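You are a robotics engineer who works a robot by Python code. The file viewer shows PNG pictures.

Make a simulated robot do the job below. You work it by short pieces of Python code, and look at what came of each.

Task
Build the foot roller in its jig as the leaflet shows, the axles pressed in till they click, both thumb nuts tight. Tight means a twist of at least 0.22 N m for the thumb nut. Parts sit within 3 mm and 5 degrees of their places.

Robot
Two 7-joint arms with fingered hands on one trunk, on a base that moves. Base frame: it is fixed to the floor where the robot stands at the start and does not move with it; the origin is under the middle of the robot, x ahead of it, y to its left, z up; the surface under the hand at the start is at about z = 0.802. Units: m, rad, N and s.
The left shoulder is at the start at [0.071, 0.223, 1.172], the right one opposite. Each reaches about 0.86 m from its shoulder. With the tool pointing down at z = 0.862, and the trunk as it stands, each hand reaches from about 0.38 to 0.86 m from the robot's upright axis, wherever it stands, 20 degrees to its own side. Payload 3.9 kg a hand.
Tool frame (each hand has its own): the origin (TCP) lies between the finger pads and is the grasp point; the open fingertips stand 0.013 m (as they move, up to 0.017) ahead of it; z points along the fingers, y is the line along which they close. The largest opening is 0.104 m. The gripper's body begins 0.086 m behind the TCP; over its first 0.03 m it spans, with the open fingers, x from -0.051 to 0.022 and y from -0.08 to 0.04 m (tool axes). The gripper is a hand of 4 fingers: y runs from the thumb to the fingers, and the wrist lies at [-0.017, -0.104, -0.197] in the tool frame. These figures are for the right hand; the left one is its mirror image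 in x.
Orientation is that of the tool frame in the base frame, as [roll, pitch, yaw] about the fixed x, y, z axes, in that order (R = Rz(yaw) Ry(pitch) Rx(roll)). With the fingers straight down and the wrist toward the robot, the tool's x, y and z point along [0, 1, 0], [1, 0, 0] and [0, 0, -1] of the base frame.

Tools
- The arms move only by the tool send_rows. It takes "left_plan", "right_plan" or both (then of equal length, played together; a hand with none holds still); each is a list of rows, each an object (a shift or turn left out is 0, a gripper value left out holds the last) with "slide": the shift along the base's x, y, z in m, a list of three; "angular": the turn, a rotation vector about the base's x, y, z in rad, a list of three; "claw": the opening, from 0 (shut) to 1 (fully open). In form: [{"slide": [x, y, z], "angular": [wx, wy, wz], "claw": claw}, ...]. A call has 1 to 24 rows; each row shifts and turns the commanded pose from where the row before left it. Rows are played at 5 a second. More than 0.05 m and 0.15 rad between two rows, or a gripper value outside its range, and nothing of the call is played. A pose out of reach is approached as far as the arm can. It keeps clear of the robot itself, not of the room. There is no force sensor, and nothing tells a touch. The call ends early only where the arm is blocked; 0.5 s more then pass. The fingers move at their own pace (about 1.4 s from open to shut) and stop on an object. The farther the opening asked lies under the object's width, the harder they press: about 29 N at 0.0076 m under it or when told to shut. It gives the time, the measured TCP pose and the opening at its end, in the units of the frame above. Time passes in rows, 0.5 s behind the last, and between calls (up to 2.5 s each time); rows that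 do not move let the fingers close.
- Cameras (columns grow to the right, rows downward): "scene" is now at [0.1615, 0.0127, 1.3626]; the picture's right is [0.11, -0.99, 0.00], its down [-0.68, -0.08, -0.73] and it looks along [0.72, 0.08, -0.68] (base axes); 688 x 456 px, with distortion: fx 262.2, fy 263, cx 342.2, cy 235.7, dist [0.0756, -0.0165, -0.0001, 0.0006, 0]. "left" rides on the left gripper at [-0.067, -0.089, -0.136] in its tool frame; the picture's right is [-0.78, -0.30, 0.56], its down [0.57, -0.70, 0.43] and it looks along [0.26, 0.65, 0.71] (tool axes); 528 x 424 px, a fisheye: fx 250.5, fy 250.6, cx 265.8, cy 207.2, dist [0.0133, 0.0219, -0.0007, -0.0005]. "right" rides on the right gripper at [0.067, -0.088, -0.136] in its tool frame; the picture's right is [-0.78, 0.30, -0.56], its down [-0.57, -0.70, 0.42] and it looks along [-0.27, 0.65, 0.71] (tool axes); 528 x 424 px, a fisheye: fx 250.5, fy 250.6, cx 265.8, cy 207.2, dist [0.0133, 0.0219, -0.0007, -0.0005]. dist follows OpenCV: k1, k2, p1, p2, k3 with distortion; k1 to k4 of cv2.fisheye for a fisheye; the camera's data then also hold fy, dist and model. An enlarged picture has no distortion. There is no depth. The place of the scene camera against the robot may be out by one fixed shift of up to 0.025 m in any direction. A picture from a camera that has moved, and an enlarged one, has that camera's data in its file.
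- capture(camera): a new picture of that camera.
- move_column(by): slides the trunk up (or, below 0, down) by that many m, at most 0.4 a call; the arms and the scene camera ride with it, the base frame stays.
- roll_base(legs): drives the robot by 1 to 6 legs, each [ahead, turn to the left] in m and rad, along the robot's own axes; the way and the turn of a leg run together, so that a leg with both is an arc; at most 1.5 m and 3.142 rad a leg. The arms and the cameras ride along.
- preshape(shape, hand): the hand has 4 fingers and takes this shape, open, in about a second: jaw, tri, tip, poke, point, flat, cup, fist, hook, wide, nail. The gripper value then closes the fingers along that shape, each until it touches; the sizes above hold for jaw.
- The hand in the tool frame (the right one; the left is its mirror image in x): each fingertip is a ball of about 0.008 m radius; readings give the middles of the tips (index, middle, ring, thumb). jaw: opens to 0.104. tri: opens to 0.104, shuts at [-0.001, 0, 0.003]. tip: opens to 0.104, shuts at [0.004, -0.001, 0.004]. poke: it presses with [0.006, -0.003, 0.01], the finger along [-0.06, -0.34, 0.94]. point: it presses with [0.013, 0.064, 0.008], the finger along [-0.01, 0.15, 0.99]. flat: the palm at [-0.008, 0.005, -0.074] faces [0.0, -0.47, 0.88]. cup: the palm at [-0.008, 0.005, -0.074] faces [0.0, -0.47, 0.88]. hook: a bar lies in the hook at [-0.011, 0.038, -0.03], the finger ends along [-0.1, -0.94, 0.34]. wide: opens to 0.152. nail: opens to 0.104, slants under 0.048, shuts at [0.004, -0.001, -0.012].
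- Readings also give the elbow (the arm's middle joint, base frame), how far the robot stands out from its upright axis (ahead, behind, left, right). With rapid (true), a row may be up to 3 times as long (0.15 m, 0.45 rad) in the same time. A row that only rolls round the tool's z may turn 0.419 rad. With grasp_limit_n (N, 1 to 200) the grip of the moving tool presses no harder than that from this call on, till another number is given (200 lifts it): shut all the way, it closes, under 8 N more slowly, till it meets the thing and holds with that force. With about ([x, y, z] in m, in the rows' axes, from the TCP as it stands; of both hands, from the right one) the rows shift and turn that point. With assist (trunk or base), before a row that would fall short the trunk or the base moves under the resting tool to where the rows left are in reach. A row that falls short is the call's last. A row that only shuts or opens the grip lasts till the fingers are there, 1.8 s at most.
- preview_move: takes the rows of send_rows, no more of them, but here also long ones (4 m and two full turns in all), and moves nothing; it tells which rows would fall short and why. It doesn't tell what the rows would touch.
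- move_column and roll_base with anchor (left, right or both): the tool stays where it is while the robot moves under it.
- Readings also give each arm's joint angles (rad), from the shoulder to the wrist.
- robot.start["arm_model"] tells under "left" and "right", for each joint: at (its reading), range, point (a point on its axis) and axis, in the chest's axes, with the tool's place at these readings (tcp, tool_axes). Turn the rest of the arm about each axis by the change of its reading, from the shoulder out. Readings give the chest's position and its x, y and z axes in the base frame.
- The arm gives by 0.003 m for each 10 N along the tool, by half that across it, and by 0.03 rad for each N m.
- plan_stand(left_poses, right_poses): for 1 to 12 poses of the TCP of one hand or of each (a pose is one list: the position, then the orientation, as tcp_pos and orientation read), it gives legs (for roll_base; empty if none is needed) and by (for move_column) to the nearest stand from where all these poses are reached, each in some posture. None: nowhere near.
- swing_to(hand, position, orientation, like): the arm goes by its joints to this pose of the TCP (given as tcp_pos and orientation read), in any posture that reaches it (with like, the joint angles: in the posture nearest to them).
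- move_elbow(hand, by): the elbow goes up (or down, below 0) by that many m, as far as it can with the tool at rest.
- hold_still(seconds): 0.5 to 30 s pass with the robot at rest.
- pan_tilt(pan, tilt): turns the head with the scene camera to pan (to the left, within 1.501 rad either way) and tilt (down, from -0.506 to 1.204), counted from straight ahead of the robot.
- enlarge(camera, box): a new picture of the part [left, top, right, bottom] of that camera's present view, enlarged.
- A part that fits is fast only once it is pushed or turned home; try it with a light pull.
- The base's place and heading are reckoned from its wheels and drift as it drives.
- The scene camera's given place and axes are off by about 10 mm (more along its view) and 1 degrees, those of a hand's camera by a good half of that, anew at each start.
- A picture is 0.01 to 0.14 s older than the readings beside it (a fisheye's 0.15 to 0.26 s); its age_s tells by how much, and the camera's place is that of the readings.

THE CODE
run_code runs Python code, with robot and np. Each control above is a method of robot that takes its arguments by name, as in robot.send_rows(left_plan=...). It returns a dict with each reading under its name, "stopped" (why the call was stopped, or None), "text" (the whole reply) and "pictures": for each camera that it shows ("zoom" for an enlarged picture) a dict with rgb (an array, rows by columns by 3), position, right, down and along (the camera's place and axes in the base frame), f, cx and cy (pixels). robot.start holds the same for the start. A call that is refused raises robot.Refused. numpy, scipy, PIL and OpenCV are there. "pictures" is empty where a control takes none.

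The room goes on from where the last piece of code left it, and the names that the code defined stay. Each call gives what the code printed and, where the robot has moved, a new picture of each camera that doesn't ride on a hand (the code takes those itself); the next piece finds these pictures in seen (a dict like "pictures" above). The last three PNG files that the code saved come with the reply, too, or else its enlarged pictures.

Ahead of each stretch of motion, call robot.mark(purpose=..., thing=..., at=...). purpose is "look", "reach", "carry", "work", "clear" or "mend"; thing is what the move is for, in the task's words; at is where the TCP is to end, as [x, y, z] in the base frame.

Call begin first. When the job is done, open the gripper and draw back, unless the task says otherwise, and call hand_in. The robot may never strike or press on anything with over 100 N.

Request:
begin()

```text
The code runs in /workdir/runs/start0.
clock: 0.0
left_tcp_pos: [0.4685, 0.3852, 1.0662]
left_orientation: [-3.14, 0.0, 1.571]
left_opening: 0.1038
left_shape: jaw
left_fingertips: [[-0.0119, 0.0593, 0.0035], [0.0108, 0.0605, 0.0039], [0.0345, 0.0594, 0.0005], [0.0004, -0.0603, 0.0015]]
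left_joint angles: [0.042, 1.021, 0.419, 2.332, 1.068, -1.702, 0.461]
left_elbow: [0.1073, 0.4749, 1.0314]
right_tcp_pos: [0.5006, -0.0724, 1.0675]
right_orientation: [-3.141, -0.001, 1.57]
right_opening: 0.1036
right_shape: jaw
right_fingertips: [[0.0118, 0.058, 0.0026], [-0.0122, 0.0598, 0.0038], [-0.0348, 0.0596, 0.0], [-0.0004, -0.0604, 0.0013]]
right_joint angles: [1.243, 1.072, -0.791, 2.044, -2.032, 1.625, -2.016]
right_elbow: [0.3064, -0.411, 1.1895]
trunk travel left (down, up): [-0.625, 0.315]
robot x, y, heading: [0.0008, 0.0013, -0.004]
stands out: [0.577, 0.235, 0.554, 0.484]
chest position: [0.0003, -0.0002, 1.1722]
chest axes: [[1.0, 0.0, -0.0002], [0.0, 1.0, -0.0001], [0.0002, 0.0001, 1.0]]
head pan, tilt: [0.112, 0.754]
at 0 s; pictures: scene
```

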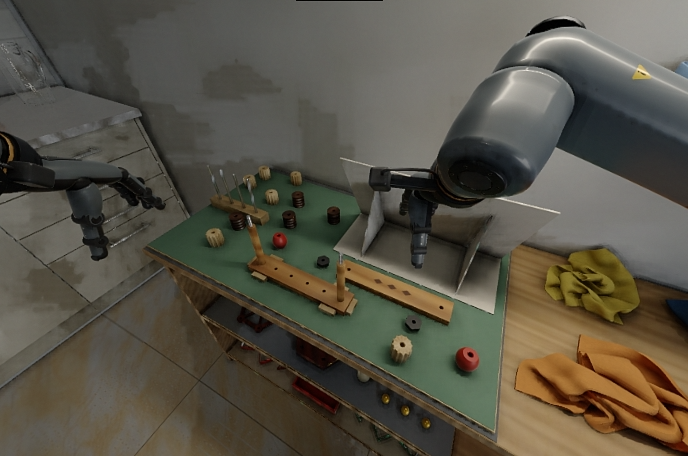

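```python
import os
print(os.getcwd())
print(robot.start.keys())
print(robot.start['arm_model'])
p=robot.start['pictures']['scene']
print({k:v for k,v in p.items() if k!='rgb'})
from PIL import Image
r=robot.enlarge(camera='scene',box=[190,150,370,330])
print(r['text'])
Image.fromarray(r['pictures']['zoom']['rgb']).save('z1.png')
r=robot.enlarge(camera='scene',box=[320,140,570,390])
Image.fromarray(r['pictures']['zoom']['rgb']).save('z2.png')
r=robot.capture(camera='right')
print(r['text'])
Image.fromarray(r['pictures']['right']['rgb']).save('r.png')
```

```text
/workdir/runs/start0
dict_keys(['stopped', 'text', 'clock', 'left_tcp_pos', 'left_orientation', 'left_opening', 'left_shape', 'left_fingertips', 'left_joint angles', 'left_elbow', 'right_tcp_pos', 'right_orientation', 'right_opening', 'right_shape', 'right_fingertips', 'right_joint angles', 'right_elbow', 'trunk travel left (down, up)', 'robot x, y, heading', 'stands out', 'chest position', 'chest axes', 'head pan, tilt', 'pictures', 'arm_model'])
{'left': {'at': [0.04224, 1.02014, 0.41905, 2.33141, 1.06762, -1.70135, 0.46147], 'range': [[-1.15192, 2.96706], [-0.40143, 2.56563], [-2.56563, 2.56563], [0.03491, 2.51327], [-2.86234, 2.86234], [-2.00713, 2.00713], [-3.00197, 3.00197]], 'point': [[0.0698, 0.1534, 0.0001], [0.0707, 0.223, 0.0001], [0.0735, 0.2969, -0.0452], [0.1068, 0.4753, -0.1395], [0.1948, 0.4497, -0.0733], [0.3629, 0.4026, 0.091], [0.396, 0.4025, 0.047]], 'axis': [[0.0, -0.9553, -0.2956], [0.9991, -0.0125, 0.0406], [-0.0319, -0.8521, 0.5225], [0.4321, -0.4831, -0.7615], [-0.6309, 0.4414, -0.6381], [-0.3561, -0.8954, -0.2672], [-0.6013, 0.0007, 0.799]], 'slides': [False, False, False, False, False, False, False], 'tcp': [0.4672, 0.3856, -0.1056], 'tool_axes': [[0.0005, 1.0, -0.0005], [1.0, -0.0005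, -0.0006], [-0.0006, -0.0005, -1.0]]}, 'right': {'at': [1.2432, 1.07216, -0.79151, 2.04326, -2.03087, 1.62508, -2.01673], 'range': [[-1.15192, 2.96706], [-0.40143, 2.56563], [-2.56563, 2.56563], [0.03491, 2.51327], [-2.86234, 2.86234], [-2.00713, 2.00713], [-3.00197, 3.00197]], 'point': [[0.0698, -0.1536, 0.0001], [0.0893, -0.219, 0.0134], [0.1481, -0.2828, 0.0122], [0.3062, -0.4125, 0.0192], [0.3675, -0.3251, 0.0564], [0.3953, -0.0897, 0.0931], [0.4284, -0.0897, 0.0492]], 'axis': [[0.0, -0.9554, 0.2954], [-0.3216, -0.2797, -0.9046], [0.6784, -0.7346, -0.014], [-0.2354, -0.2354, 0.9429], [0.311, 0.9009, 0.3026], [-0.7204, 0.4312, -0.5432], [0.602, 0.0, -0.7985]], 'slides': [False, False, False, False, False, False, False], 'tcp': [0.4997, -0.0729, -0.1035], 'tool_axes': [[-0.0001, 1.0, 0.0], [1.0, 0.0001, 0.0003], [0.0003, 0.0, -1.0]]}}
{'position': array([0.1615, 0.0127, 1.3626]), 'right': array([ 1.121e-01, -9.937e-01,  1.000e-04]), 'down': array([-0.6799, -0.0767, -0.7293]), 'along': array([ 0.7247,  0.0817, -0.6842]), 'f': 262.2, 'cx': 342.2, 'cy': 235.7, 'fy': 263.0, 'dist': array([ 0.0756, -0.0165, -0.0001,  0.0006,  0.    ]), 'model': 'radial', 'age_s': 0.035}
2.54 times; it has an f, cx and cy of its own
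taken
at 0 s; pictures: z1.png, z2.png, r.png
```

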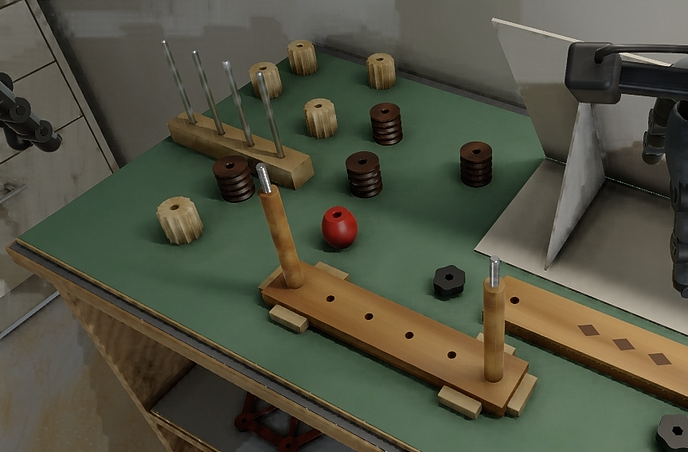

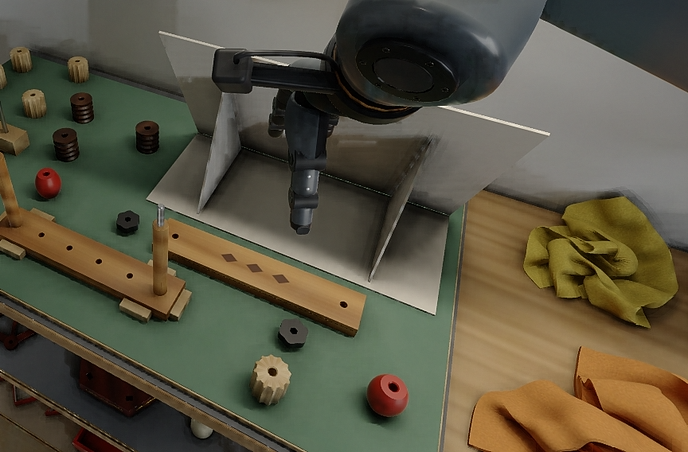

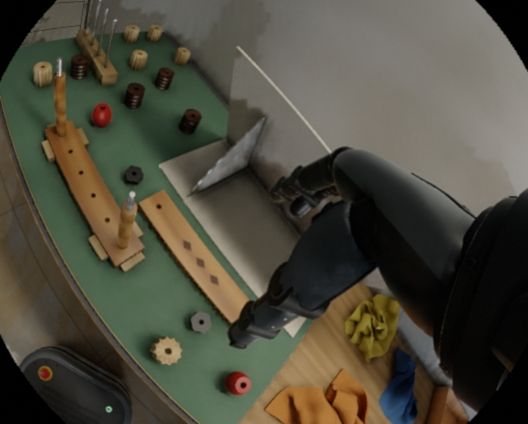

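```python
r=robot.capture(camera='left')
L0=r['pictures']['left']
print({k:v for k,v in L0.items() if k!='rgb'})
Image.fromarray(L0['rgb']).resize((1056,848),Image.LANCZOS).save('l.png')
r=robot.capture(camera='right')
R0=r['pictures']['right']
print({k:v for k,v in R0.items() if k!='rgb'})
Image.fromarray(R0['rgb']).resize((1056,848),Image.LANCZOS).save('r.png')
r=robot.capture(camera='scene')
S0=r['pictures']['scene']
Image.fromarray(S0['rgb']).resize((1376,912),Image.LANCZOS).save('s.png')
```

```text
{'position': array([0.3781, 0.3167, 1.2021]), 'right': array([-0.2973, -0.7756, -0.5569]), 'down': array([-0.7011,  0.5732, -0.4241]), 'along': array([ 0.6481,  0.2644, -0.7142]), 'f': 250.5, 'cx': 265.8, 'cy': 207.2, 'fy': 250.6, 'dist': array([ 0.0133,  0.0219, -0.0007, -0.0005]), 'model': 'fisheye', 'age_s': 0.202}
{'position': array([ 0.4113, -0.007 ,  1.2055]), 'right': array([ 0.2952, -0.7757,  0.5578]), 'down': array([-0.7016, -0.5724, -0.4246]), 'along': array([ 0.6486, -0.266 , -0.7131]), 'f': 250.5, 'cx': 265.8, 'cy': 207.2, 'fy': 250.6, 'dist': array([ 0.0133,  0.0219, -0.0007, -0.0005]), 'model': 'fisheye', 'age_s': 0.212}
at 0 s; pictures: l.png, r.png, s.png
```

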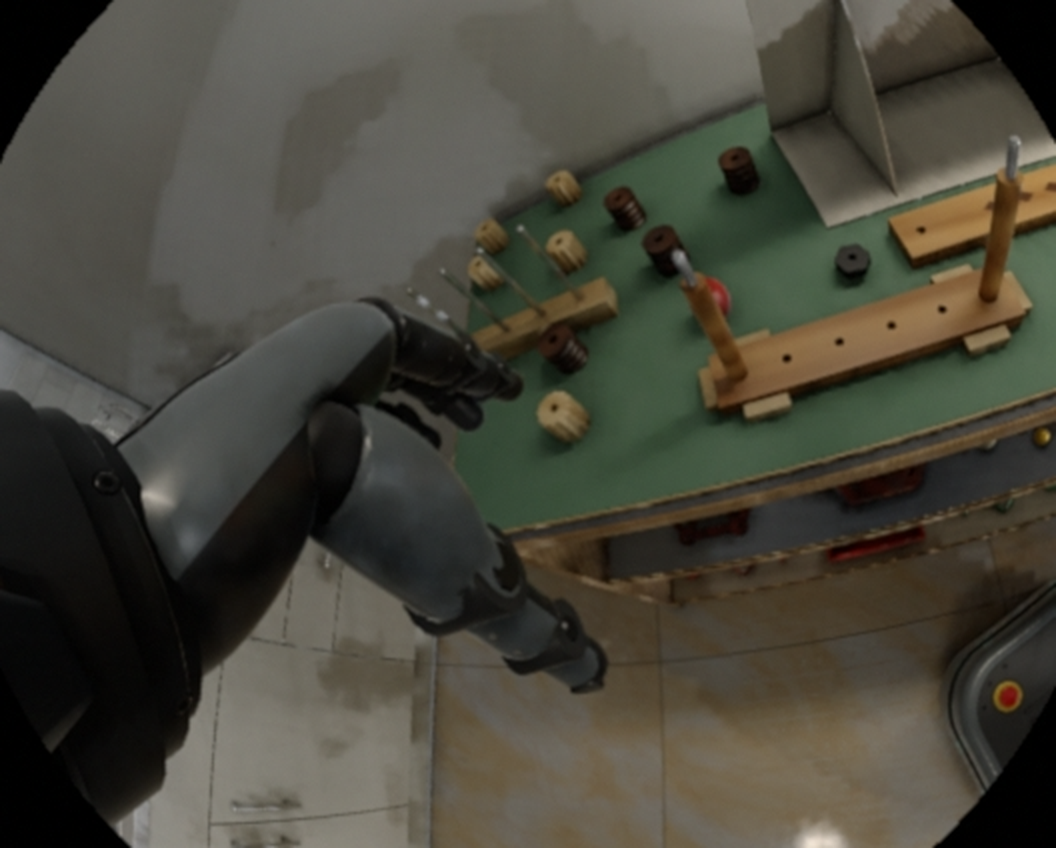

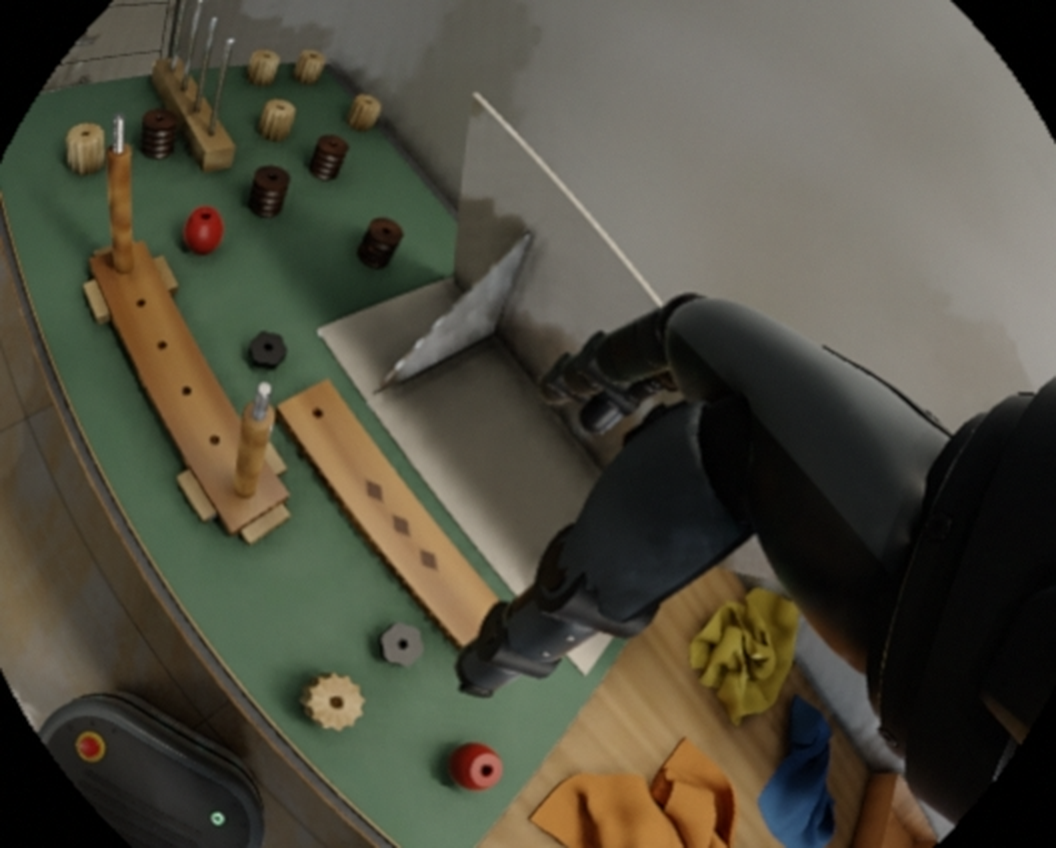

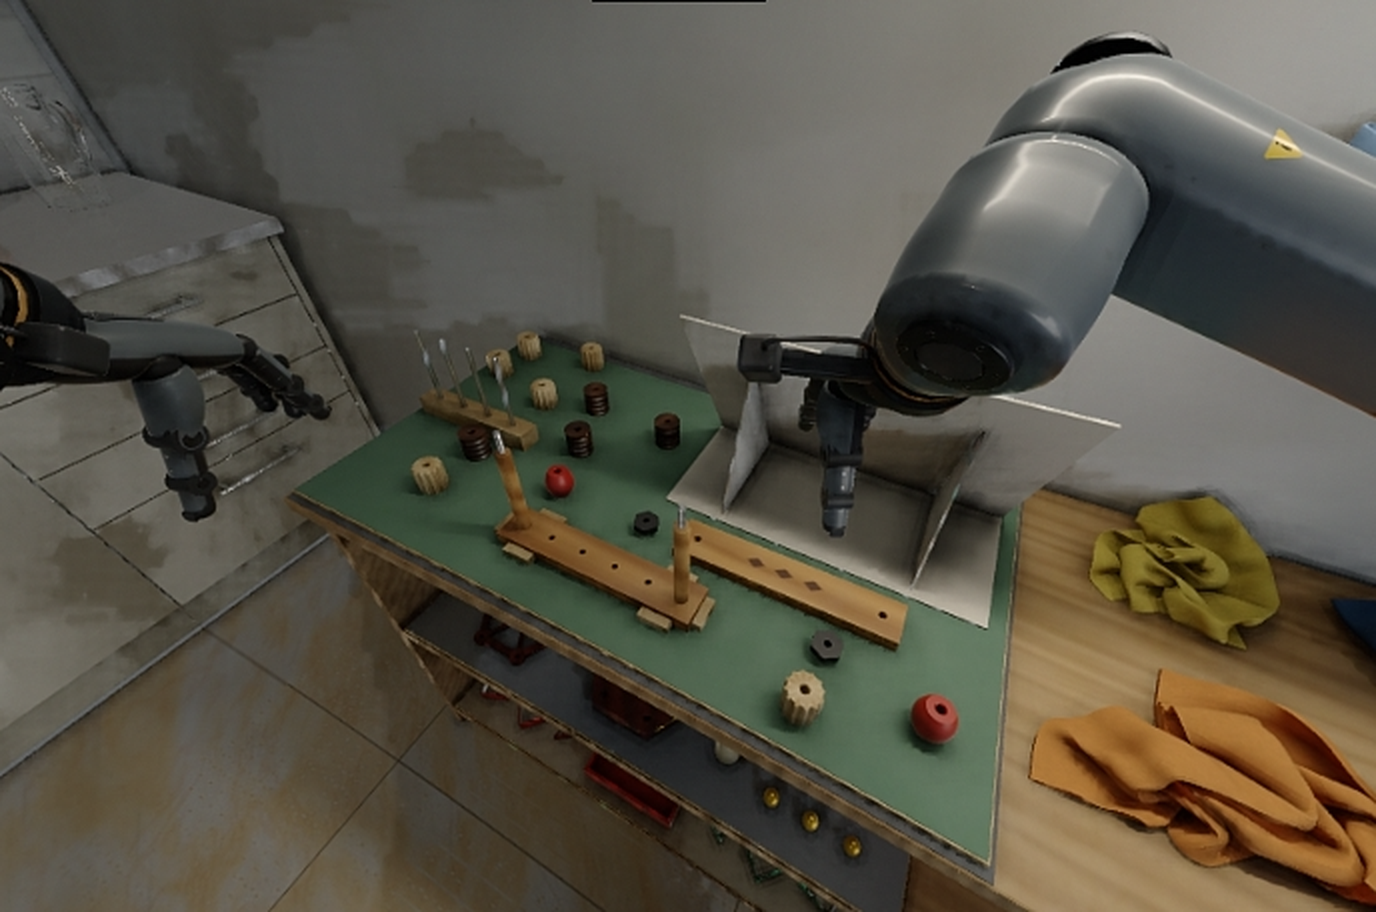

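```python
import cv2
from scipy.spatial.transform import Rotation as Rot
from scipy.optimize import least_squares
np.set_printoptions(precision=4,suppress=True,linewidth=150)
def Kmat(p): return np.array([[p['f'],0,p['cx']],[0,p.get('fy',p['f']),p['cy']],[0,0,1.]])
def Rcam(p):
    R=np.array([p['right'],p['down'],p['along']],float).T
    u,s,vt=np.linalg.svd(R); return u@vt
def ray(p,uv):
    pt=np.array(uv,float).reshape(1,1,2)
    m=p.get('model',None)
    if m=='fisheye': n=cv2.fisheye.undistortPoints(pt,Kmat(p),np.array(p['dist'],float))
    elif p.get('dist') is not None and np.any(p['dist']): n=cv2.undistortPointsIter(pt,Kmat(p),np.array(p['dist'],float),None,None,(3,100,1e-9))
    else: n=np.array([(uv[0]-p['cx'])/p['f'],(uv[1]-p['cy'])/p.get('fy',p['f'])])
    n=n.ravel(); d=Rcam(p)@np.array([n[0],n[1],1.]); return np.array(p['position'],float),d/np.linalg.norm(d)
def proj(p,X):
    X=np.atleast_2d(np.array(X,float)); c=(X-p['position'])@Rcam(p)
    m=p.get('model',None)
    if m=='fisheye':
        r=np.hypot(c[:,0],c[:,1]); th=np.arctan2(r,c[:,2]); k=p['dist']
        td=th*(1+k[0]*th**2+k[1]*th**4+k[2]*th**6+k[3]*th**8)
        x=c[:,0]/np.maximum(r,1e-12)*td; y=c[:,1]/np.maximum(r,1e-12)*td
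    else:
        x=c[:,0]/c[:,2]; y=c[:,1]/c[:,2]
        if p.get('dist') is not None and np.any(p['dist']):
            k1,k2,p1,p2,k3=p['dist']; r2=x*x+y*y; f=1+k1*r2+k2*r2*r2+k3*r2**3
            x,y=x*f+2*p1*x*y+p2*(r2+2*x*x), y*f+p1*(r2+2*y*y)+2*p2*x*y
    o=np.stack([p['f']*x+p['cx'],p.get('fy',p['f'])*y+p['cy']],1)
    return o if len(o)>1 else o[0]
def onz(p,uv,z):
    o,d=ray(p,uv); return o+d*(z-o[2])/d[2]
def tri(*obs):
    A=np.zeros((3,3)); b=np.zeros(3); rs=[ray(p,uv) for p,uv in obs]
    for o,d in rs:
        M=np.eye(3)-np.outer(d,d); A+=M; b+=M@o
    X=np.linalg.solve(A,b)
    return X,[round(float(np.linalg.norm((np.eye(3)-np.outer(d,d))@(X-o))),4) for o,d in rs]
h=lambda u,v:((u+.5)/2-.5,(v+.5)/2-.5)
print('stand top left',tri((S0,h(681,316)),(R0,h(475,94))))
print('stand top right ray', onz(S0,h(1119,426),1.0))
print('stand base near left',tri((S0,h(668,497)),(R0,h(319,330)),(L0,h(828,225))))
print('stand base near right',tri((S0,h(987,626)),(R0,h(587,673))))
print('stand base far left',tri((S0,h(721,427)),(R0,h(454,277)),(L0,h(773,133))))
print('brace top',tri((S0,h(752,384)),(R0,h(530,233))))
print('brace foot',tri((S0,h(724,512)),(R0,h(377,392)),(L0,h(897,197))))
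print('stud L top',tri((S0,h(497,433)),(R0,h(119,118)),(L0,h(679,256))))
print('stud R top',tri((S0,h(683,510)),(R0,h(264,387)),(L0,h(1014,140))))
for a,b,c in [((552,538),(141,303),(787,358)),((583,552),(162,345),(839,341)),((615,567),(187,391),(891,325)),((648,582),(215,440),(942,309))]:
    print('hole',tri((S0,h(*a)),(R0,h(*b)),(L0,h(*c))))
print('table corners',onz(S0,h(289,497),.802),onz(S0,h(990,865),.802),onz(S0,h(1022,500),.802),onz(S0,h(545,338),.802))
print('wall/table',onz(S0,h(1050,490),.8),onz(S0,h(1376,590),.8))
```

```text
stand top left (array([0.8242, 0.0905, 1.0294]), [0.0037, 0.0037])
stand top right ray [ 0.6681 -0.395   1.    ]
stand base near left (array([0.6993, 0.0879, 0.8065]), [0.0109, 0.0089, 0.0046])
stand base near right (array([ 0.5347, -0.302 ,  0.8114]), [0.0076, 0.0076])
stand base far left (array([0.87  , 0.0178, 0.8115]), [0.0136, 0.0126, 0.0027])
brace top (array([0.2109, 0.0069, 1.3286]), [0.004, 0.004])
brace foot (array([0.6788, 0.0052, 0.8054]), [0.0094, 0.0084, 0.0015])
stud L top (array([0.6143, 0.27  , 0.9762]), [0.0123, 0.0087, 0.0053])
stud R top (array([0.5253, 0.0487, 0.9753]), [0.0092, 0.0055, 0.0046])
hole (array([0.5984, 0.2273, 0.817 ]), [0.0141, 0.0091, 0.0065])
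hole (array([0.5804, 0.1816, 0.8172]), [0.0132, 0.0084, 0.0064])
hole (array([0.5622, 0.136 , 0.8165]), [0.0127, 0.0082, 0.006])
hole (array([0.5434, 0.0908, 0.8175]), [0.0121, 0.0081, 0.0055])
table corners [0.639  0.6401 0.802 ] [ 0.3028 -0.2308  0.802 ] [ 0.7511 -0.4092  0.802 ] [1.1324 0.4202 0.802 ]
wall/table [ 0.779  -0.4567  0.8   ] [ 0.646  -0.7596  0.8   ]
at 0 s; pictures: none, as the robot has not moved
```

```python
def zoom(cam,box,name=None):
    r=robot.enlarge(camera=cam,box=[int(round(b)) for b in box]); z=r['pictures']['zoom']
    if name: Image.fromarray(z['rgb']).save(name)
    return z
Z1=zoom('scene',[300,130,420,260],'z1.png'); print({k:v for k,v in Z1.items() if k!='rgb'},Z1['rgb'].shape)
Z2=zoom('scene',[470,180,600,320],'z2.png')
Z3=zoom('scene',[130,240,480,456],'z3.png')
th=np.deg2rad(-22); U=np.array([np.cos(th),np.sin(th),0]); V=np.array([-np.sin(th),np.cos(th),0])
uv=lambda X:np.array([X@U,X@V,X[2]])
print('estop', tri((R0,h(90,746)),(L0,h(1008,696))))
for z in (0.15,0.2,0.25):
    print(z,[onz(R0,h(*q),z) for q in [(42,730),(85,695),(160,720),(240,775),(263,830)]],[onz(L0,h(*q),z) for q in [(950,690),(975,640),(1050,585),(975,780)]])
```

```text
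{'position': array([0.1615, 0.0127, 1.3626]), 'right': array([ 0.1121, -0.9937,  0.0001]), 'down': array([-0.6799, -0.0767, -0.7293]), 'along': array([ 0.7247,  0.0817, -0.6842]), 'f': 923.9, 'cx': 282.0, 'cy': 366.8, 'age_s': 0.035} (452, 688, 3)
estop (array([0.1496, 0.1095, 0.2097]), [0.0028, 0.0028])
0.15 [array([0.1045, 0.2048, 0.15  ]), array([0.2065, 0.1681, 0.15  ]), array([0.2446, 0.0279, 0.15  ]), array([ 0.2254, -0.1474,  0.15  ]), array([ 0.1441, -0.2297,  0.15  ])] [array([0.2115, 0.183 , 0.15  ]), array([0.2616, 0.0969, 0.15  ]), array([ 0.254 , -0.0804,  0.15  ]), array([0.0408, 0.22  , 0.15  ])]
0.2 [array([0.119 , 0.1948, 0.2   ]), array([0.2162, 0.1598, 0.2   ]), array([0.2525, 0.0263, 0.2   ]), array([ 0.2342, -0.1408,  0.2   ]), array([ 0.1568, -0.2192,  0.2   ])] [array([0.2194, 0.1894, 0.2   ]), array([0.2672, 0.1074, 0.2   ]), array([ 0.2599, -0.0615,  0.2   ]), array([0.0568, 0.2246, 0.2   ])]
0.25 [array([0.1335, 0.1847, 0.25  ]), array([0.2259, 0.1515, 0.25  ]), array([0.2604, 0.0246, 0.25  ]), array([ 0.243 , -0.1341,  0.25  ]), array([ 0.1695, -0.2086,  0.25  ])] [array([0.2273, 0.1957, 0.25  ]), array([0.2727, 0.1178, 0.25  ]), array([ 0.2658, -0.0427,  0.25  ]), array([0.0728, 0.2292, 0.25  ])]
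at 0 s; pictures: z1.png, z2.png, z3.png
```

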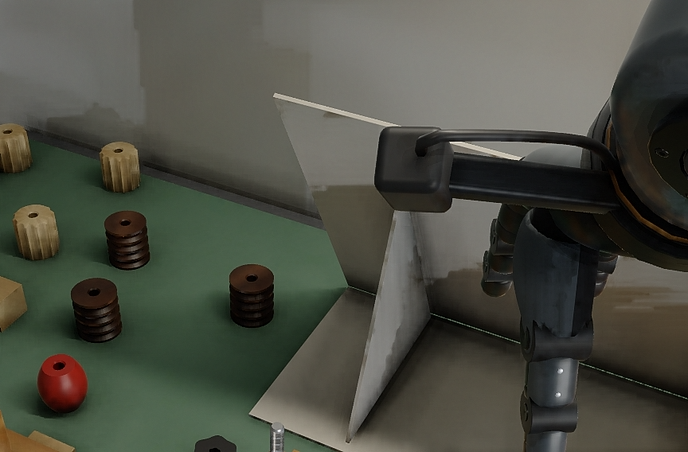

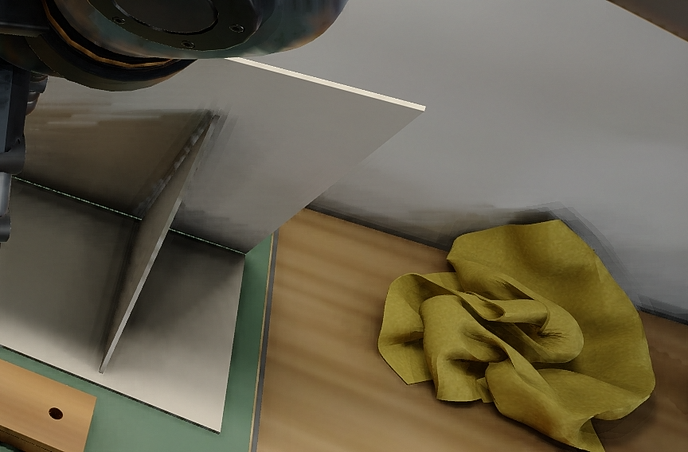

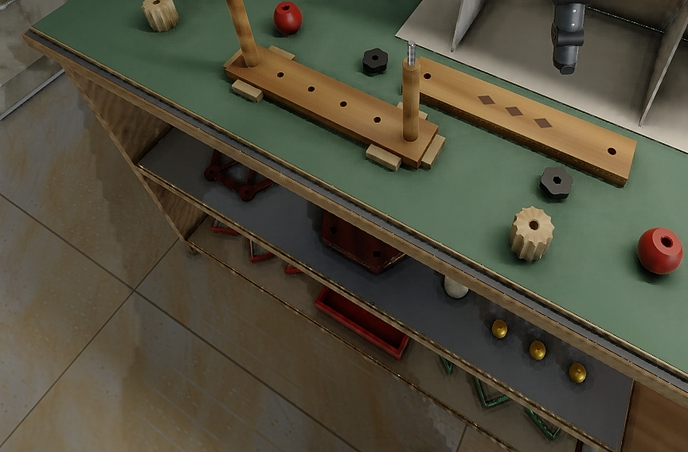

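```python
print('cabinet floor line',[uv(onz(S0,h(*q),0)) for q in [(0,775),(330,540)]])
print('cab floor line L',[uv(onz(L0,h(*q),0)) for q in [(437,650),(432,840)]])
for z in (.85,.9,.95): print('cab top',z,[uv(onz(S0,h(*q),z)) for q in [(281,222),(70,280),(60,205)]])
print('leg foot',uv(onz(S0,h(455,722),0)),uv(onz(L0,h(672,600),0)))
parts={'w1':(429,464),'w2':(498,353),'w3':(528,337),'w4':(591,347),'w5':(543,384),'w6':(805,688),'d1':(474,431),'d2':(579,428),'d3':(596,388),'d4':(667,420),'r1':(559,470),'r2':(940,709)}
partsR={'w1':(86,131),'w2':(263,55),'w3':(311,55),'w4':(368,101),'w5':(279,106),'w6':(336,702),'d1':(159,118),'d2':(271,174),'d3':(333,142),'d4':(386,227),'r1':(204,214),'r2':(485,770)}
partsL={'w1':(553,406),'w2':(480,268),'w3':(486,229),'w4':(559,181),'w5':(562,242),'d1':(556,338),'d2':(660,238),'d3':(620,197),'d4':(736,157)}
for k in parts:
    if k in partsL: X,e=tri((R0,h(*partsR[k])),(L0,h(*partsL[k])))
    else: X,e=tri((R0,h(*partsR[k])),(S0,h(*parts[k])))
    print(k,uv(X),e,uv(onz(S0,h(*parts[k]),.84)),uv(onz(R0,h(*partsR[k]),.84)))
for a,b in [((231,41),(521,230)),((214,20),(479,251))]:
    X,e=tri((R0,h(*a)),(L0,h(*b))); print('axle top',uv(X),e)
AM=robot.start['arm_model']
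def fk(side,q,full=False):
    m=AM[side]; T=np.eye(4); pts=[]; axs=[]
    for i in range(7):
        a=np.array(m['axis'][i]); a=a/np.linalg.norm(a); p=np.array(m['point'][i])
        pts.append(T[:3,:3]@p+T[:3,3]); axs.append(T[:3,:3]@a)
        R=Rot.from_rotvec(a*(q[i]-m['at'][i])).as_matrix()
        Ti=np.eye(4); Ti[:3,:3]=R; Ti[:3,3]=p-R@p; T=T@Ti
    Rt=T[:3,:3]@np.array(m['tool_axes']).T; pt=T[:3,:3]@np.array(m['tcp'])+T[:3,3]
    return (pt,Rt,np.array(pts),np.array(axs)) if full else (pt,Rt)
print(fk('left',robot.start['left_joint angles']),fk('right',robot.start['right_joint angles']))
```

```text
cabinet floor line [array([-0.1799,  1.643 ,  0.    ]), array([0.5885, 1.6253, 0.    ])]
cab floor line L [array([0.316 , 1.6097, 0.    ]), array([-0.3075,  1.5972,  0.    ])]
cab top 0.85 [array([0.9631, 1.7305, 0.85  ]), array([0.5264, 1.7464, 0.85  ]), array([0.7435, 2.3015, 0.85  ])]
cab top 0.9 [array([0.8833, 1.5687, 0.9   ]), array([0.4892, 1.5831, 0.9   ]), array([0.6851, 2.0841, 0.9   ])]
cab top 0.95 [array([0.8035, 1.407 , 0.95  ]), array([0.452 , 1.4198, 0.95  ]), array([0.6268, 1.8666, 0.95  ])]
leg foot [0.3574 0.8349 0.    ] [0.4193 0.8312 0.    ]
w1 [0.4888 0.6582 0.8362] [0.0025, 0.0025] [0.472  0.6733 0.84  ] [0.4857 0.6497 0.84  ]
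w2 [0.7615 0.7799 0.8345] [0.0016, 0.0016] [0.7544 0.8037 0.84  ] [0.7538 0.7678 0.84  ]
w3 [0.8378 0.7707 0.84  ] [0.003, 0.003] [0.8286 0.7949 0.84  ] [0.8334 0.7655 0.84  ]
w4 [0.8681 0.6422 0.8383] [0.0015, 0.0015] [0.8578 0.6648 0.84  ] [0.8635 0.6378 0.84  ]
w5 [0.7216 0.6398 0.8412] [0.0015, 0.0015] [0.714  0.6639 0.84  ] [0.7209 0.6394 0.84  ]
w6 [0.4242 0.0761 0.8292] [0.0066, 0.0066] [0.4146 0.0815 0.84  ] [0.4262 0.0723 0.84  ]
d1 [0.5708 0.6517 0.8392] [0.0025, 0.0025] [0.5594 0.6729 0.84  ] [0.568  0.6472 0.84  ]
d2 [0.6522 0.5165 0.8431] [0.0014, 0.0014] [0.6441 0.5344 0.84  ] [0.6529 0.5182 0.84  ]
d3 [0.7551 0.5534 0.8434] [0.0012, 0.0012] [0.7486 0.5757 0.84  ] [0.757  0.5558 0.84  ]
d4 [0.7367 0.4036 0.8449] [0.0005, 0.0005] [0.7291 0.4216 0.84  ] [0.7408 0.4066 0.84  ]
r1 [0.5895 0.5394 0.7862] [0.0043, 0.0043] [0.551  0.5006 0.84  ] [0.5609 0.4842 0.84  ]
r2 [ 0.4667 -0.0434  0.8366] [0.0067, 0.0067] [ 0.4588 -0.0376  0.84  ] [ 0.4706 -0.0477  0.84  ]
axle top [0.6275 0.6263 0.9446] [0.0024, 0.0024]
axle top [0.6272 0.6782 0.9447] [0.0037, 0.0037]
(array([ 0.467 ,  0.3856, -0.1056]), array([[ 0.0013,  1.    , -0.0013],
       [ 1.    , -0.0013,  0.0009],
       [ 0.0009, -0.0013, -1.    ]])) (array([ 0.4998, -0.0728, -0.1034]), array([[ 0.    ,  1.    ,  0.0017],
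       [ 1.    , -0.    ,  0.0004],
       [ 0.0004,  0.0017, -1.    ]]))
at 0 s; pictures: none, as the robot has not moved
```

```python
RD=np.array([[0,1,0],[1,0,0],[0,0,-1.]]).T   # columns tool x,y,z, fingers down, wrist toward robot
def Rz(a): return Rot.from_euler('z',a).as_matrix()
def rpy(R): return Rot.from_matrix(R).as_euler('xyz').tolist()
def fromrpy(o): return Rot.from_euler('xyz',o).as_matrix()
def ik(side,p,R,q0,chest=np.array([0,0,1.172]),w=0.02,it=60):
    rg=np.array(AM[side]['range']); q0=np.clip(np.array(q0,float),rg[:,0]+.021,rg[:,1]-.021)
    def f(q):
        pt,Rt=fk(side,q)
        return np.r_[(pt+chest-p)*10,Rot.from_matrix(Rt@R.T).as_rotvec()*2,w*(q-q0)]
    s=least_squares(f,q0,bounds=(rg[:,0]+.02,rg[:,1]-.02),max_nfev=it)
    return s.x,np.linalg.norm(s.fun[:3])/10,np.linalg.norm(s.fun[3:6])/2
def TP(u,v,z,yaw=0,R=None):
    R=Rz(th+np.deg2rad(yaw))@RD if R is None else Rz(th)@R
    return list(u*U+v*V+np.array([0,0,z]))+rpy(R)
Lp=[TP(.868,.642,.83,0),TP(.838,.771,.83,12),TP(.627,.70,.94,0),TP(.47,.29,.97,-30),TP(.47,.435,.97,-20),TP(.737,.404,.83,-20),TP(.489,.658,.83,0),TP(.47,.29,.93,0)]
Rp=[TP(.467,-.043,.83,0),TP(.424,.076,.83,0),TP(.56,.11,.81,0),TP(.47,.36,.96,0),TP(.47,.48,.97,40),TP(.47,.24,.97,0)]
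r=robot.plan_stand(left_poses=Lp,right_poses=Rp); print(r['text'])
print({k:v for k,v in r.items() if k not in('text',)})
r=robot.plan_stand(left_poses=Lp[2:],right_poses=Rp); print(r['text'])
```

```text
legs: [[0.0, 1.03], [0.4373, 0.0], [0.0, -1.553]]
by: -0.1
{'stopped': None, 'legs': [[0.0, 1.03], [0.4373, 0.0], [0.0, -1.553]], 'by': -0.1, 'pictures': {}}
legs: [[0.0, 0.785], [0.2121, 0.0], [0.0, -1.309]]
by: -0.1
at 0 s; pictures: scene
```

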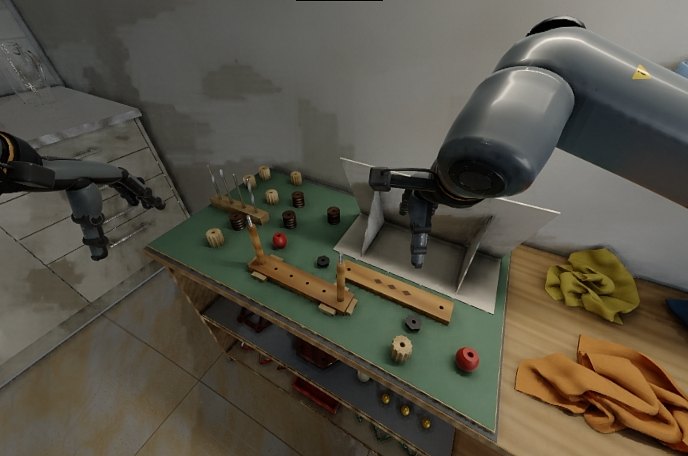

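```python
def onplane(p,px,n,c):
    o,d=ray(p,px); return o+d*(c-o@n)/(d@n)
print(uv(onz(R0,h(319,330),.805)),uv(onz(R0,h(454,277),.805)),uv(onz(R0,h(587,673),.805)))
print(uv(onz(S0,h(668,497),.805)),uv(onz(S0,h(721,427),.805)),uv(onz(S0,h(987,626),.805)),uv(onz(S0,h(1003,516),.805)))
print('L',uv(onz(L0,h(828,225),.805)),uv(onz(L0,h(773,133),.805)))
print('topL',uv(onplane(R0,h(475,94),V,.343)),uv(onplane(S0,h(681,316),V,.358)),'topR',uv(onplane(S0,h(1119,426),V,-.075)))
print('mat back',uv(onz(R0,h(400,148),.802)),uv(onz(L0,h(680,133),.802)),'wall',uv(onz(R0,h(405,138),.80)),uv(onz(L0,h(680,124),.80)))
```

```text
[0.6192 0.3355 0.805 ] [0.8149 0.3353 0.805 ] [ 0.6202 -0.0898  0.805 ]
[0.6082 0.3515 0.805 ] [0.7952 0.3542 0.805 ] [ 0.6054 -0.0767  0.805 ] [ 0.7999 -0.0772  0.805 ]
L [0.6234 0.3422 0.805 ] [0.8143 0.3408 0.805 ]
topL [0.6636 0.343  1.0663] [0.6628 0.358  1.0643] topR [ 0.6319 -0.075   1.0789]
mat back [0.898  0.5699 0.802 ] [0.9092 0.4564 0.802 ] wall [0.9257 0.5934 0.8   ] [0.9373 0.451  0.8   ]
at 0 s; pictures: none, as the robot has not moved
```

```python
from scipy.optimize import minimize
CAMP={'right':np.array([0.067,-0.088,-0.136]),'left':np.array([-0.067,-0.089,-0.136])}
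def camR_from(pic,side):
    Rt=fromrpy(robot.start[side+'_orientation']); return Rt.T@Rcam(pic), Rt.T@(pic['position']-np.array(robot.start[side+'_tcp_pos']))
CAMR={}
for s,pic in (('right',R0),('left',L0)):
    CAMR[s],pp=camR_from(pic,s); print(s,pp,CAMR[s].T)
def vcam(side,p,R):
    Rc=R@CAMR[side]; d=dict(R0); d.update(position=p+R@CAMP[side],right=Rc[:,0],down=Rc[:,1],along=Rc[:,2]); return d
# table frame, robot at (0.08,0.43) facing the table
chest=np.array([0.08,0.43,1.172])
corn=np.array([[.815,.34,.805],[.815,-.085,.805],[.66,.34,1.066],[.66,-.085,1.066]]); nb=np.array([.866,0,.5])
box=np.array([[x,y,z] for x in(-.051,.025) for y in(-.069,.075) for z in(-.1,.012)])
# mask of the right picture that the hand hides
mask=np.zeros((424,528),np.uint8)
cv2.fillPoly(mask,[np.array([[270,190],[340,145],[470,195],[528,180],[528,424],[440,400],[370,280],[320,320],[240,350],[226,335],[250,300],[290,250],[310,215],[290,220]])],1)
dm=cv2.distanceTransform(1-mask,cv2.DIST_L2,5)-cv2.distanceTransform(mask,cv2.DIST_L2,5)
from scipy.ndimage import map_coordinates
grid=np.array([corn[0]+a*(corn[1]-corn[0])+b*(corn[2]-corn[0]) for a in np.linspace(0,1,5) for b in np.linspace(0,1,4)])
qs=np.array(robot.start['right_joint angles']); rg=np.array(AM['right']['range'])
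def cost(q,dz=0,verbose=False):
    p,R,pts,ax=fk('right',q,True); c0=chest+[0,0,dz]; p=p+c0; pts=pts+c0
    c=vcam('right',p,R); px=proj(c,grid); B=box@R.T+p
    pen=np.sum(np.maximum(0,25-px[:,1])**2+np.maximum(0,px[:,1]-400)**2+np.maximum(0,np.hypot(px[:,0]-266,px[:,1]-207)-235)**2)*1e-3
    pen+=np.sum(np.maximum(0,8-map_coordinates(dm,[px[:,1],px[:,0]],order=1,mode='nearest'))**2)*1e-3
    pen+=1e3*(np.sum(np.maximum(0,B[:,0]-.86)**2)+np.sum(np.maximum(0,1.12-B[:,2])**2)+max(0,c['position'][0]-.83)**2+max(0,pts[5][0]-.78)**2)
    d=c['position']-corn.mean(0); D=np.linalg.norm(d); cs=d@nb/D
    if verbose: print('tcp',p,'cam',c['position'],'ang',np.degrees(np.arccos(cs)),'D',D,'pen',pen,'\n',R,'\n',proj(c,corn).round(),'elbow',pts[3],'wrist',pts[5])
    return -cs/D*0.5+pen+0.03*np.sum((q-qs)**2)
rng=np.random.default_rng(0); res=[]
for i in range(12):
    s=minimize(cost,np.clip(qs+rng.normal(0,.5,7)*(i>0),rg[:,0]+.1,rg[:,1]-.1),bounds=list(zip(rg[:,0]+np.array([.15,.15,.15,.35,.15,.15,.15]),rg[:,1]-.15)),method='SLSQP',options=dict(maxiter=200)); res.append((s.fun,s.x))
res.sort(key=lambda t:t[0])
for f_,q in res[:3]: print(f_,q); cost(q,verbose=True)
```

```text
right [ 0.0655 -0.0894 -0.1379] [[-0.7749  0.2955 -0.5588]
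 [-0.5733 -0.7008  0.4244]
 [-0.2662  0.6492  0.7125]]
left [-0.0685 -0.0906 -0.1358] [[-0.7755 -0.2965  0.5573]
 [ 0.5734 -0.7003  0.4252]
 [ 0.2642  0.6493  0.7131]]
-0.6130492387433345 [ 1.809   1.1344 -1.5435  0.9317 -1.0806  1.8571 -1.0916]
tcp [0.7013 0.1956 1.1823] cam [0.7786 0.1431 1.3306] ang 54.098344571624146 D 0.39757591369026635 pen 0.006183930166651251 
 [[ 0.9591 -0.2716  0.0797]
 [-0.2481 -0.6713  0.6984]
 [-0.1362 -0.6897 -0.7112]] 
 [[141. 222.]
 [219.  37.]
 [225. 318.]
 [354.  25.]] elbow [0.3798 0.0441 1.3032] wrist [0.6978 0.1325 1.3964]
-0.33473134279780953 [ 1.4346  1.3803 -0.7927  0.6825 -1.6462  1.8544 -1.9889]
tcp [ 0.6822 -0.0524  1.2177] cam [ 0.7079 -0.0768  1.3894] ang 66.19145882712947 D 0.4986051637443464 pen 0.0044446884309816345 
 [[ 0.9638  0.2281  0.1383]
 [ 0.0734 -0.7252  0.6846]
 [ 0.2564 -0.6497 -0.7156]] 
 [[132. 298.]
 [231. 174.]
 [132. 401.]
 [295. 225.]] elbow [ 0.3265 -0.0221  1.2611] wrist [ 0.615  -0.1126  1.4219]
-0.26535843611454757 [ 1.371   1.1264 -0.5235  1.4388 -2.0438  1.5128 -2.3447]
tcp [0.7392 0.2239 1.2702] cam [0.6358 0.2844 1.3982] ang 73.31505261289433 D 0.4990102260915646 pen 0.004979928021692418 
 [[ 0.2099  0.9446  0.2522]
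 [ 0.9465 -0.261   0.19  ]
 [ 0.2453  0.1988 -0.9488]] 
 [[137. 326.]
 [302. 351.]
 [104. 379.]
 [386. 390.]] elbow [0.3779 0.0135 1.2326] wrist [0.5875 0.1978 1.4319]
at 0 s; pictures: none, as the robot has not moved
```

```python
from scipy.spatial.transform import Slerp
import pickle,json
qview=res[0][1].copy()
ST={'last':robot.start}
CMD={s:[np.array(robot.start[s+'_tcp_pos']),fromrpy(robot.start[s+'_orientation'])] for s in('left','right')}
LOG=[]
def meas(s,r=None):
    r=r or ST['last']; return np.array(r[s+'_tcp_pos']),fromrpy(r[s+'_orientation'])
def sync(*sides):
    for s in sides or ('left','right'): CMD[s]=list(meas(s))
def path(s,wps,v=0.04,w=0.13,ease=True,start=None):
    """wps: list of (pos,R or None); returns list of (pos,R) per row"""
    p,R=start or CMD[s]; P=[np.array(p)]; Rs=[R]
    for q,Q in wps: P.append(np.array(q,float) if q is not None else P[-1]); Rs.append(Q if Q is not None else Rs[-1])
    L=[max(np.linalg.norm(P[i+1]-P[i])/v,Rot.from_matrix(Rs[i+1]@Rs[i].T).magnitude()/w,1e-6) for i in range(len(P)-1)]
    S=np.r_[0,np.cumsum(L)]; sl=Slerp(S,Rot.from_matrix(np.array(Rs))); P=np.array(P)
    n=max(1,int(np.ceil(S[-1]+(1.0 if ease and S[-1]>1.5 else 0)-1e-9)))
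    wts=np.ones(n)
    if ease and S[-1]>1.5: wts[0]=wts[-1]=.5
    ts=np.minimum(np.cumsum(wts)/wts.sum()*S[-1],S[-1])
    return [(np.array([np.interp(t,S,P[:,k]) for k in range(3)]),sl(t).as_matrix()) for t in ts]
def torows(s,poses,claw=None,start=None):
    p,R=start or CMD[s]; rows=[]
    for i,(q,Q) in enumerate(poses):
        row={'slide':(q-p).tolist(),'angular':Rot.from_matrix(Q@R.T).as_rotvec().tolist()}
        c=claw[i] if isinstance(claw,(list,tuple,np.ndarray)) else claw
        if c is not None: row['claw']=float(c)
        rows.append(row); p,R=q,Q
    return rows
def brief(r,sides=('left','right')):
    for s in sides:
        p,R=meas(s,r); print(s,'p',p,'d',((p-CMD[s][0])*1000).round(1),'dR',(Rot.from_matrix(R@CMD[s][1].T).as_rotvec()*1000).round(0),'open',r[s+'_opening'],'q',r[s+'_joint angles'])
    print('t',r['clock'],'stopped',r['stopped'],'chest',r['chest position'])
def play(left=None,right=None,lclaw=None,rclaw=None,quiet=False,**kw):
    pl={k:list(v) for k,v in(('left',left),('right',right)) if v is not None}; cl={'left':lclaw,'right':rclaw}
    n=max(len(v) for v in pl.values()); rows={}
    for s in pl:
        c=cl[s]
        if isinstance(c,(list,tuple,np.ndarray)): c=list(c)+[c[-1]]*(n-len(c))
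        pl[s]+= [pl[s][-1]]*(n-len(pl[s])); rows[s]=torows(s,pl[s],c)
    for i in range(0,n,24):
        r=robot.send_rows(**{s+'_plan':rows[s][i:i+24] for s in pl},**kw); ST['last']=r
        for s in pl: CMD[s]=list(pl[s][min(i+24,n)-1])
        LOG.append(({s:(CMD[s][0].copy(),CMD[s][1].copy()) for s in CMD},{k:v for k,v in r.items() if k not in('pictures',)}))
        if r['stopped']: print('STOPPED',r['stopped']); print(r['text']); break
    if not quiet: brief(r,tuple(pl))
    return r
def prev(left=None,right=None):
    kw={s+'_plan':torows(s,v)[:24] for s,v in(('left',left),('right',right)) if v is not None}
    if len(kw)==2:
        n=max(len(v) for v in kw.values())
        for k in kw: kw[k]+= [{}]*(n-len(kw[k]))
    r=robot.preview_move(**kw); print(r['text']); return r
pv,Rv=fk('right',qview); pv=pv+[0,0,1.172]
qh=qs+0.5*(qview-qs); ph,Rh=fk('right',qh); ph=ph+[0,0,1.172]; print(pv,ph)
Rh=Slerp([0,1],Rot.from_matrix([CMD['right'][1],Rv]))(.5).as_matrix()
ph=np.array([.53,-.16,1.19])
pp=path('right',[(ph,Rh)]); print(len(pp)); prev(right=pp)
prev(right=path('right',[(ph,Rh),(pv,Rv)]))
```

```text
[ 0.6213 -0.2344  1.1823] [ 0.555  -0.1374  1.0802]
9
every row is in reach
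right fingertips at the last pose, as now bent (base frame): [[0.573, -0.194, 1.166], [0.555, -0.208, 1.162], [0.536, -0.223, 1.163], [0.494, -0.118, 1.214]]
every row is in reach
right fingertips at the last pose, as now bent (base frame): [[0.616, -0.275, 1.139], [0.594, -0.27, 1.14], [0.571, -0.266, 1.147], [0.637, -0.194, 1.224]]
at 0 s; pictures: scene
```

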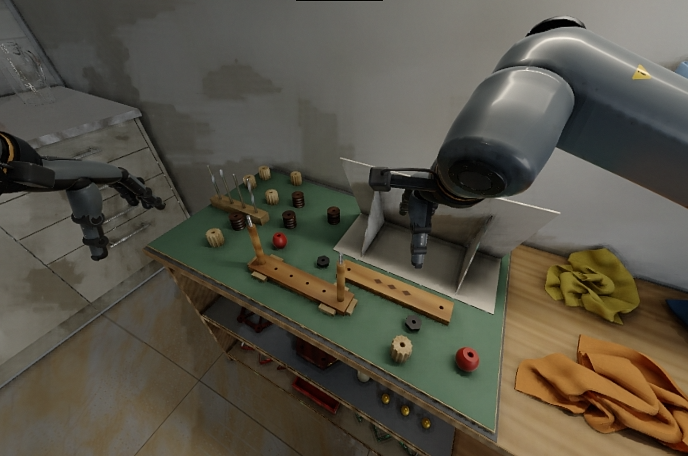

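```python
RT=Rz(-th)  # base -> table
def cost2(q,verbose=False):
    p,R,pts,ax=fk('right',q,True); c0=np.array([0,0,1.172]); p=RT@(p+c0); pts=(pts+c0)@RT.T; R=RT@R
    c=vcam('right',p,R); px=proj(c,grid); B=box@R.T+p
    pen=np.sum(np.maximum(0,25-px[:,1])**2+np.maximum(0,px[:,1]-400)**2+np.maximum(0,np.hypot(px[:,0]-266,px[:,1]-207)-235)**2)*1e-3
    pen+=np.sum(np.maximum(0,8-map_coordinates(dm,[px[:,1],px[:,0]],order=1,mode='nearest'))**2)*1e-3
    pen+=1e3*(np.sum(np.maximum(0,B[:,0]-.84)**2)+np.sum(np.maximum(0,1.125-B[:,2])**2)+max(0,c['position'][0]-.80)**2+max(0,pts[5][0]-.76)**2)
    d=c['position']-corn.mean(0); D=np.linalg.norm(d); cs=d@nb/D
    if verbose: print('tcp',p,'cam',c['position'],'ang',np.degrees(np.arccos(cs)),'D',D,'pen',pen,'\n',R,'\n',proj(c,corn).round(),'elbow',pts[3],'wrist',pts[5])
    return -cs/D*0.5+pen+0.04*np.sum((q-qs)**2)
res=[]
for i in range(6):
    s=minimize(cost2,np.clip(qview+rng.normal(0,.3,7)*(i>0),rg[:,0]+.1,rg[:,1]-.1),bounds=list(zip(rg[:,0]+np.array([.15,.15,.15,.5,.15,.2,.15]),rg[:,1]-.2)),method='SLSQP',options=dict(maxiter=200)); res.append((s.fun,s.x))
res.sort(key=lambda t:t[0])
for f_,q in res[:2]: print(f_,q); cost2(q,verbose=True)
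pv,Rv=fk('right',res[0][1]); pv=pv+[0,0,1.172]; print(pv)
Rh=Slerp([0,1],Rot.from_matrix([CMD['right'][1],Rv]))(.45).as_matrix()
ph=(CMD['right'][0]*.6+pv*.4); ph[2]=1.17
pp=path('right',[(ph,Rh),(pv,Rv)]); print(len(pp)); prev(right=pp)
for p_,R_ in pp:
    B=(box@R_.T+p_)@RT.T; print(B[:,0].max().round(3),B[:,2].min().round(3),end=' | ')
```

```text
-0.5672378596470967 [ 1.6034  0.8429 -1.005   0.6135 -1.2835  1.8056 -0.9029]
tcp [0.7051 0.1137 1.1978] cam [0.7925 0.0364 1.3286] ang 53.157592726523724 D 0.4072249471510331 pen 0.0047342160039139086 
 [[ 0.9868 -0.1508 -0.059 ]
 [-0.0223 -0.4873  0.8729]
 [-0.1604 -0.8601 -0.4843]] 
 [[146. 187.]
 [257.  24.]
 [191. 304.]
 [388.  75.]] elbow [ 0.4491 -0.1764  1.2535] wrist [ 0.7159 -0.0067  1.3854]
-0.5518701498390575 [ 1.7145  0.8391 -1.3466  0.5371 -1.0072  1.8071 -1.0395]
tcp [0.6986 0.1127 1.1978] cam [0.7953 0.0455 1.3277] ang 52.54636319921972 D 0.40479949632239975 pen 0.0035437144437814438 
 [[ 0.9812 -0.1245 -0.1471]
 [ 0.0634 -0.5122  0.8565]
 [-0.182  -0.8498 -0.4947]] 
 [[133. 179.]
 [259.  24.]
 [173. 300.]
 [386.  84.]] elbow [ 0.4445 -0.1668  1.2732] wrist [ 0.7241 -0.0034  1.3868]
[ 0.6964 -0.1587  1.1978]
19
every row is in reach
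right fingertips at the last pose, as now bent (base frame): [[0.689, -0.184, 1.145], [0.668, -0.175, 1.147], [0.645, -0.169, 1.154], [0.716, -0.134, 1.25]]
0.587 1.059 | 0.6 1.065 | 0.612 1.072 | 0.622 1.078 | 0.637 1.085 | 0.652 1.092 | 0.665 1.1 | 0.677 1.108 | 0.687 1.112 | 0.697 1.112 | 0.706 1.112 | 0.712 1.113 | 0.717 1.114 | 0.721 1.116 | 0.724 1.119 | 0.725 1.122 | 0.725 1.122 | 0.739 1.123 | 0.746 1.123 |
at 0 s; pictures: scene
```

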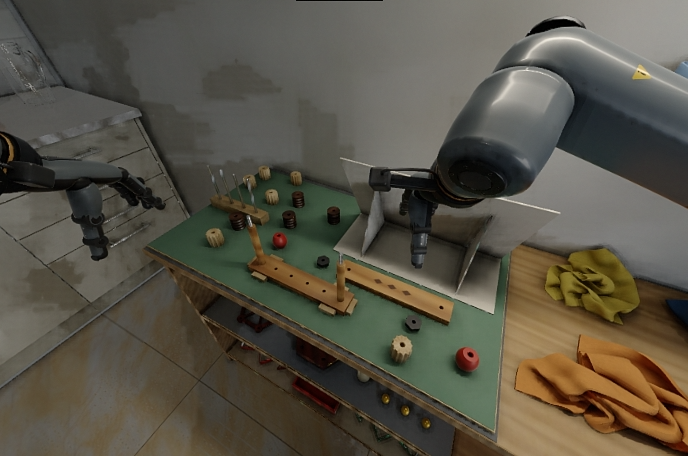

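```python
ph=(CMD['right'][0]*.68+pv*.32); ph[2]=1.185
Rh=Slerp([0,1],Rot.from_matrix([CMD['right'][1],Rv]))(.35).as_matrix()
pp=path('right',[(ph,Rh),(pv,Rv)])
robot.mark(purpose='look',thing='leaflet',at=pv.tolist())
r=play(right=pp); print(r['text'])
PICS=[]
def cap(cam,name=None,scale=2):
    r=robot.capture(camera=cam); p=r['pictures'][cam]; p['cam']=cam; p['state']={k:v for k,v in ST['last'].items() if k not in('pictures','text','arm_model')}; p['cmd']={s:(CMD[s][0].copy(),CMD[s][1].copy()) for s in CMD}
    PICS.append(p)
    if name: Image.fromarray(p['rgb']).resize((int(p['rgb'].shape[1]*scale),int(p['rgb'].shape[0]*scale)),Image.LANCZOS).save(name)
    return p
R1=cap('right','r.png')
```

```text
right p [ 0.695  -0.1571  1.1994] d [-1.4  1.6  1.6] dR [-2.  3. -2.] open 0.1037 q [1.564, 0.806, -0.824, 0.602, -1.443, 1.861, -0.894]
t 4.3 stopped None chest [-0.0001, 0.0003, 1.1712]
clock: 4.3
left_tcp_pos: [0.4686, 0.3853, 1.066]
left_orientation: [-3.14, 0.0, 1.571]
left_opening: 0.1038
left_shape: jaw
left_fingertips: [[-0.0119, 0.0593, 0.0035], [0.0108, 0.0605, 0.0039], [0.0345, 0.0594, 0.0005], [0.0004, -0.0603, 0.0015]]
left_joint angles: [0.045, 1.021, 0.419, 2.33, 1.07, -1.703, 0.463]
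left_elbow: [0.1087, 0.4756, 1.0321]
right_tcp_pos: [0.695, -0.1571, 1.1994]
right_orientation: [-2.087, 0.163, -0.409]
right_opening: 0.1037
right_shape: jaw
right_fingertips: [[0.0118, 0.058, 0.0026], [-0.0122, 0.0598, 0.0038], [-0.0357, 0.0596, -0.0002], [-0.0004, -0.0604, 0.0013]]
right_joint angles: [1.564, 0.806, -0.824, 0.602, -1.443, 1.861, -0.894]
right_elbow: [0.352, -0.3258, 1.2462]
right joints allow a turn about the tool's z of: [0.175, -2.269]
trunk travel left (down, up): [-0.625, 0.315]
robot x, y, heading: [0.0008, 0.0013, -0.004]
stands out: [0.767, 0.235, 0.554, 0.404]
chest position: [-0.0001, 0.0003, 1.1712]
chest axes: [[1.0, 0.0, -0.0001], [0.0, 1.0, 0.0], [0.0001, 0.0, 1.0]]
head pan, tilt: [0.112, 0.754]
at 4 s; pictures: scene, r.png
```

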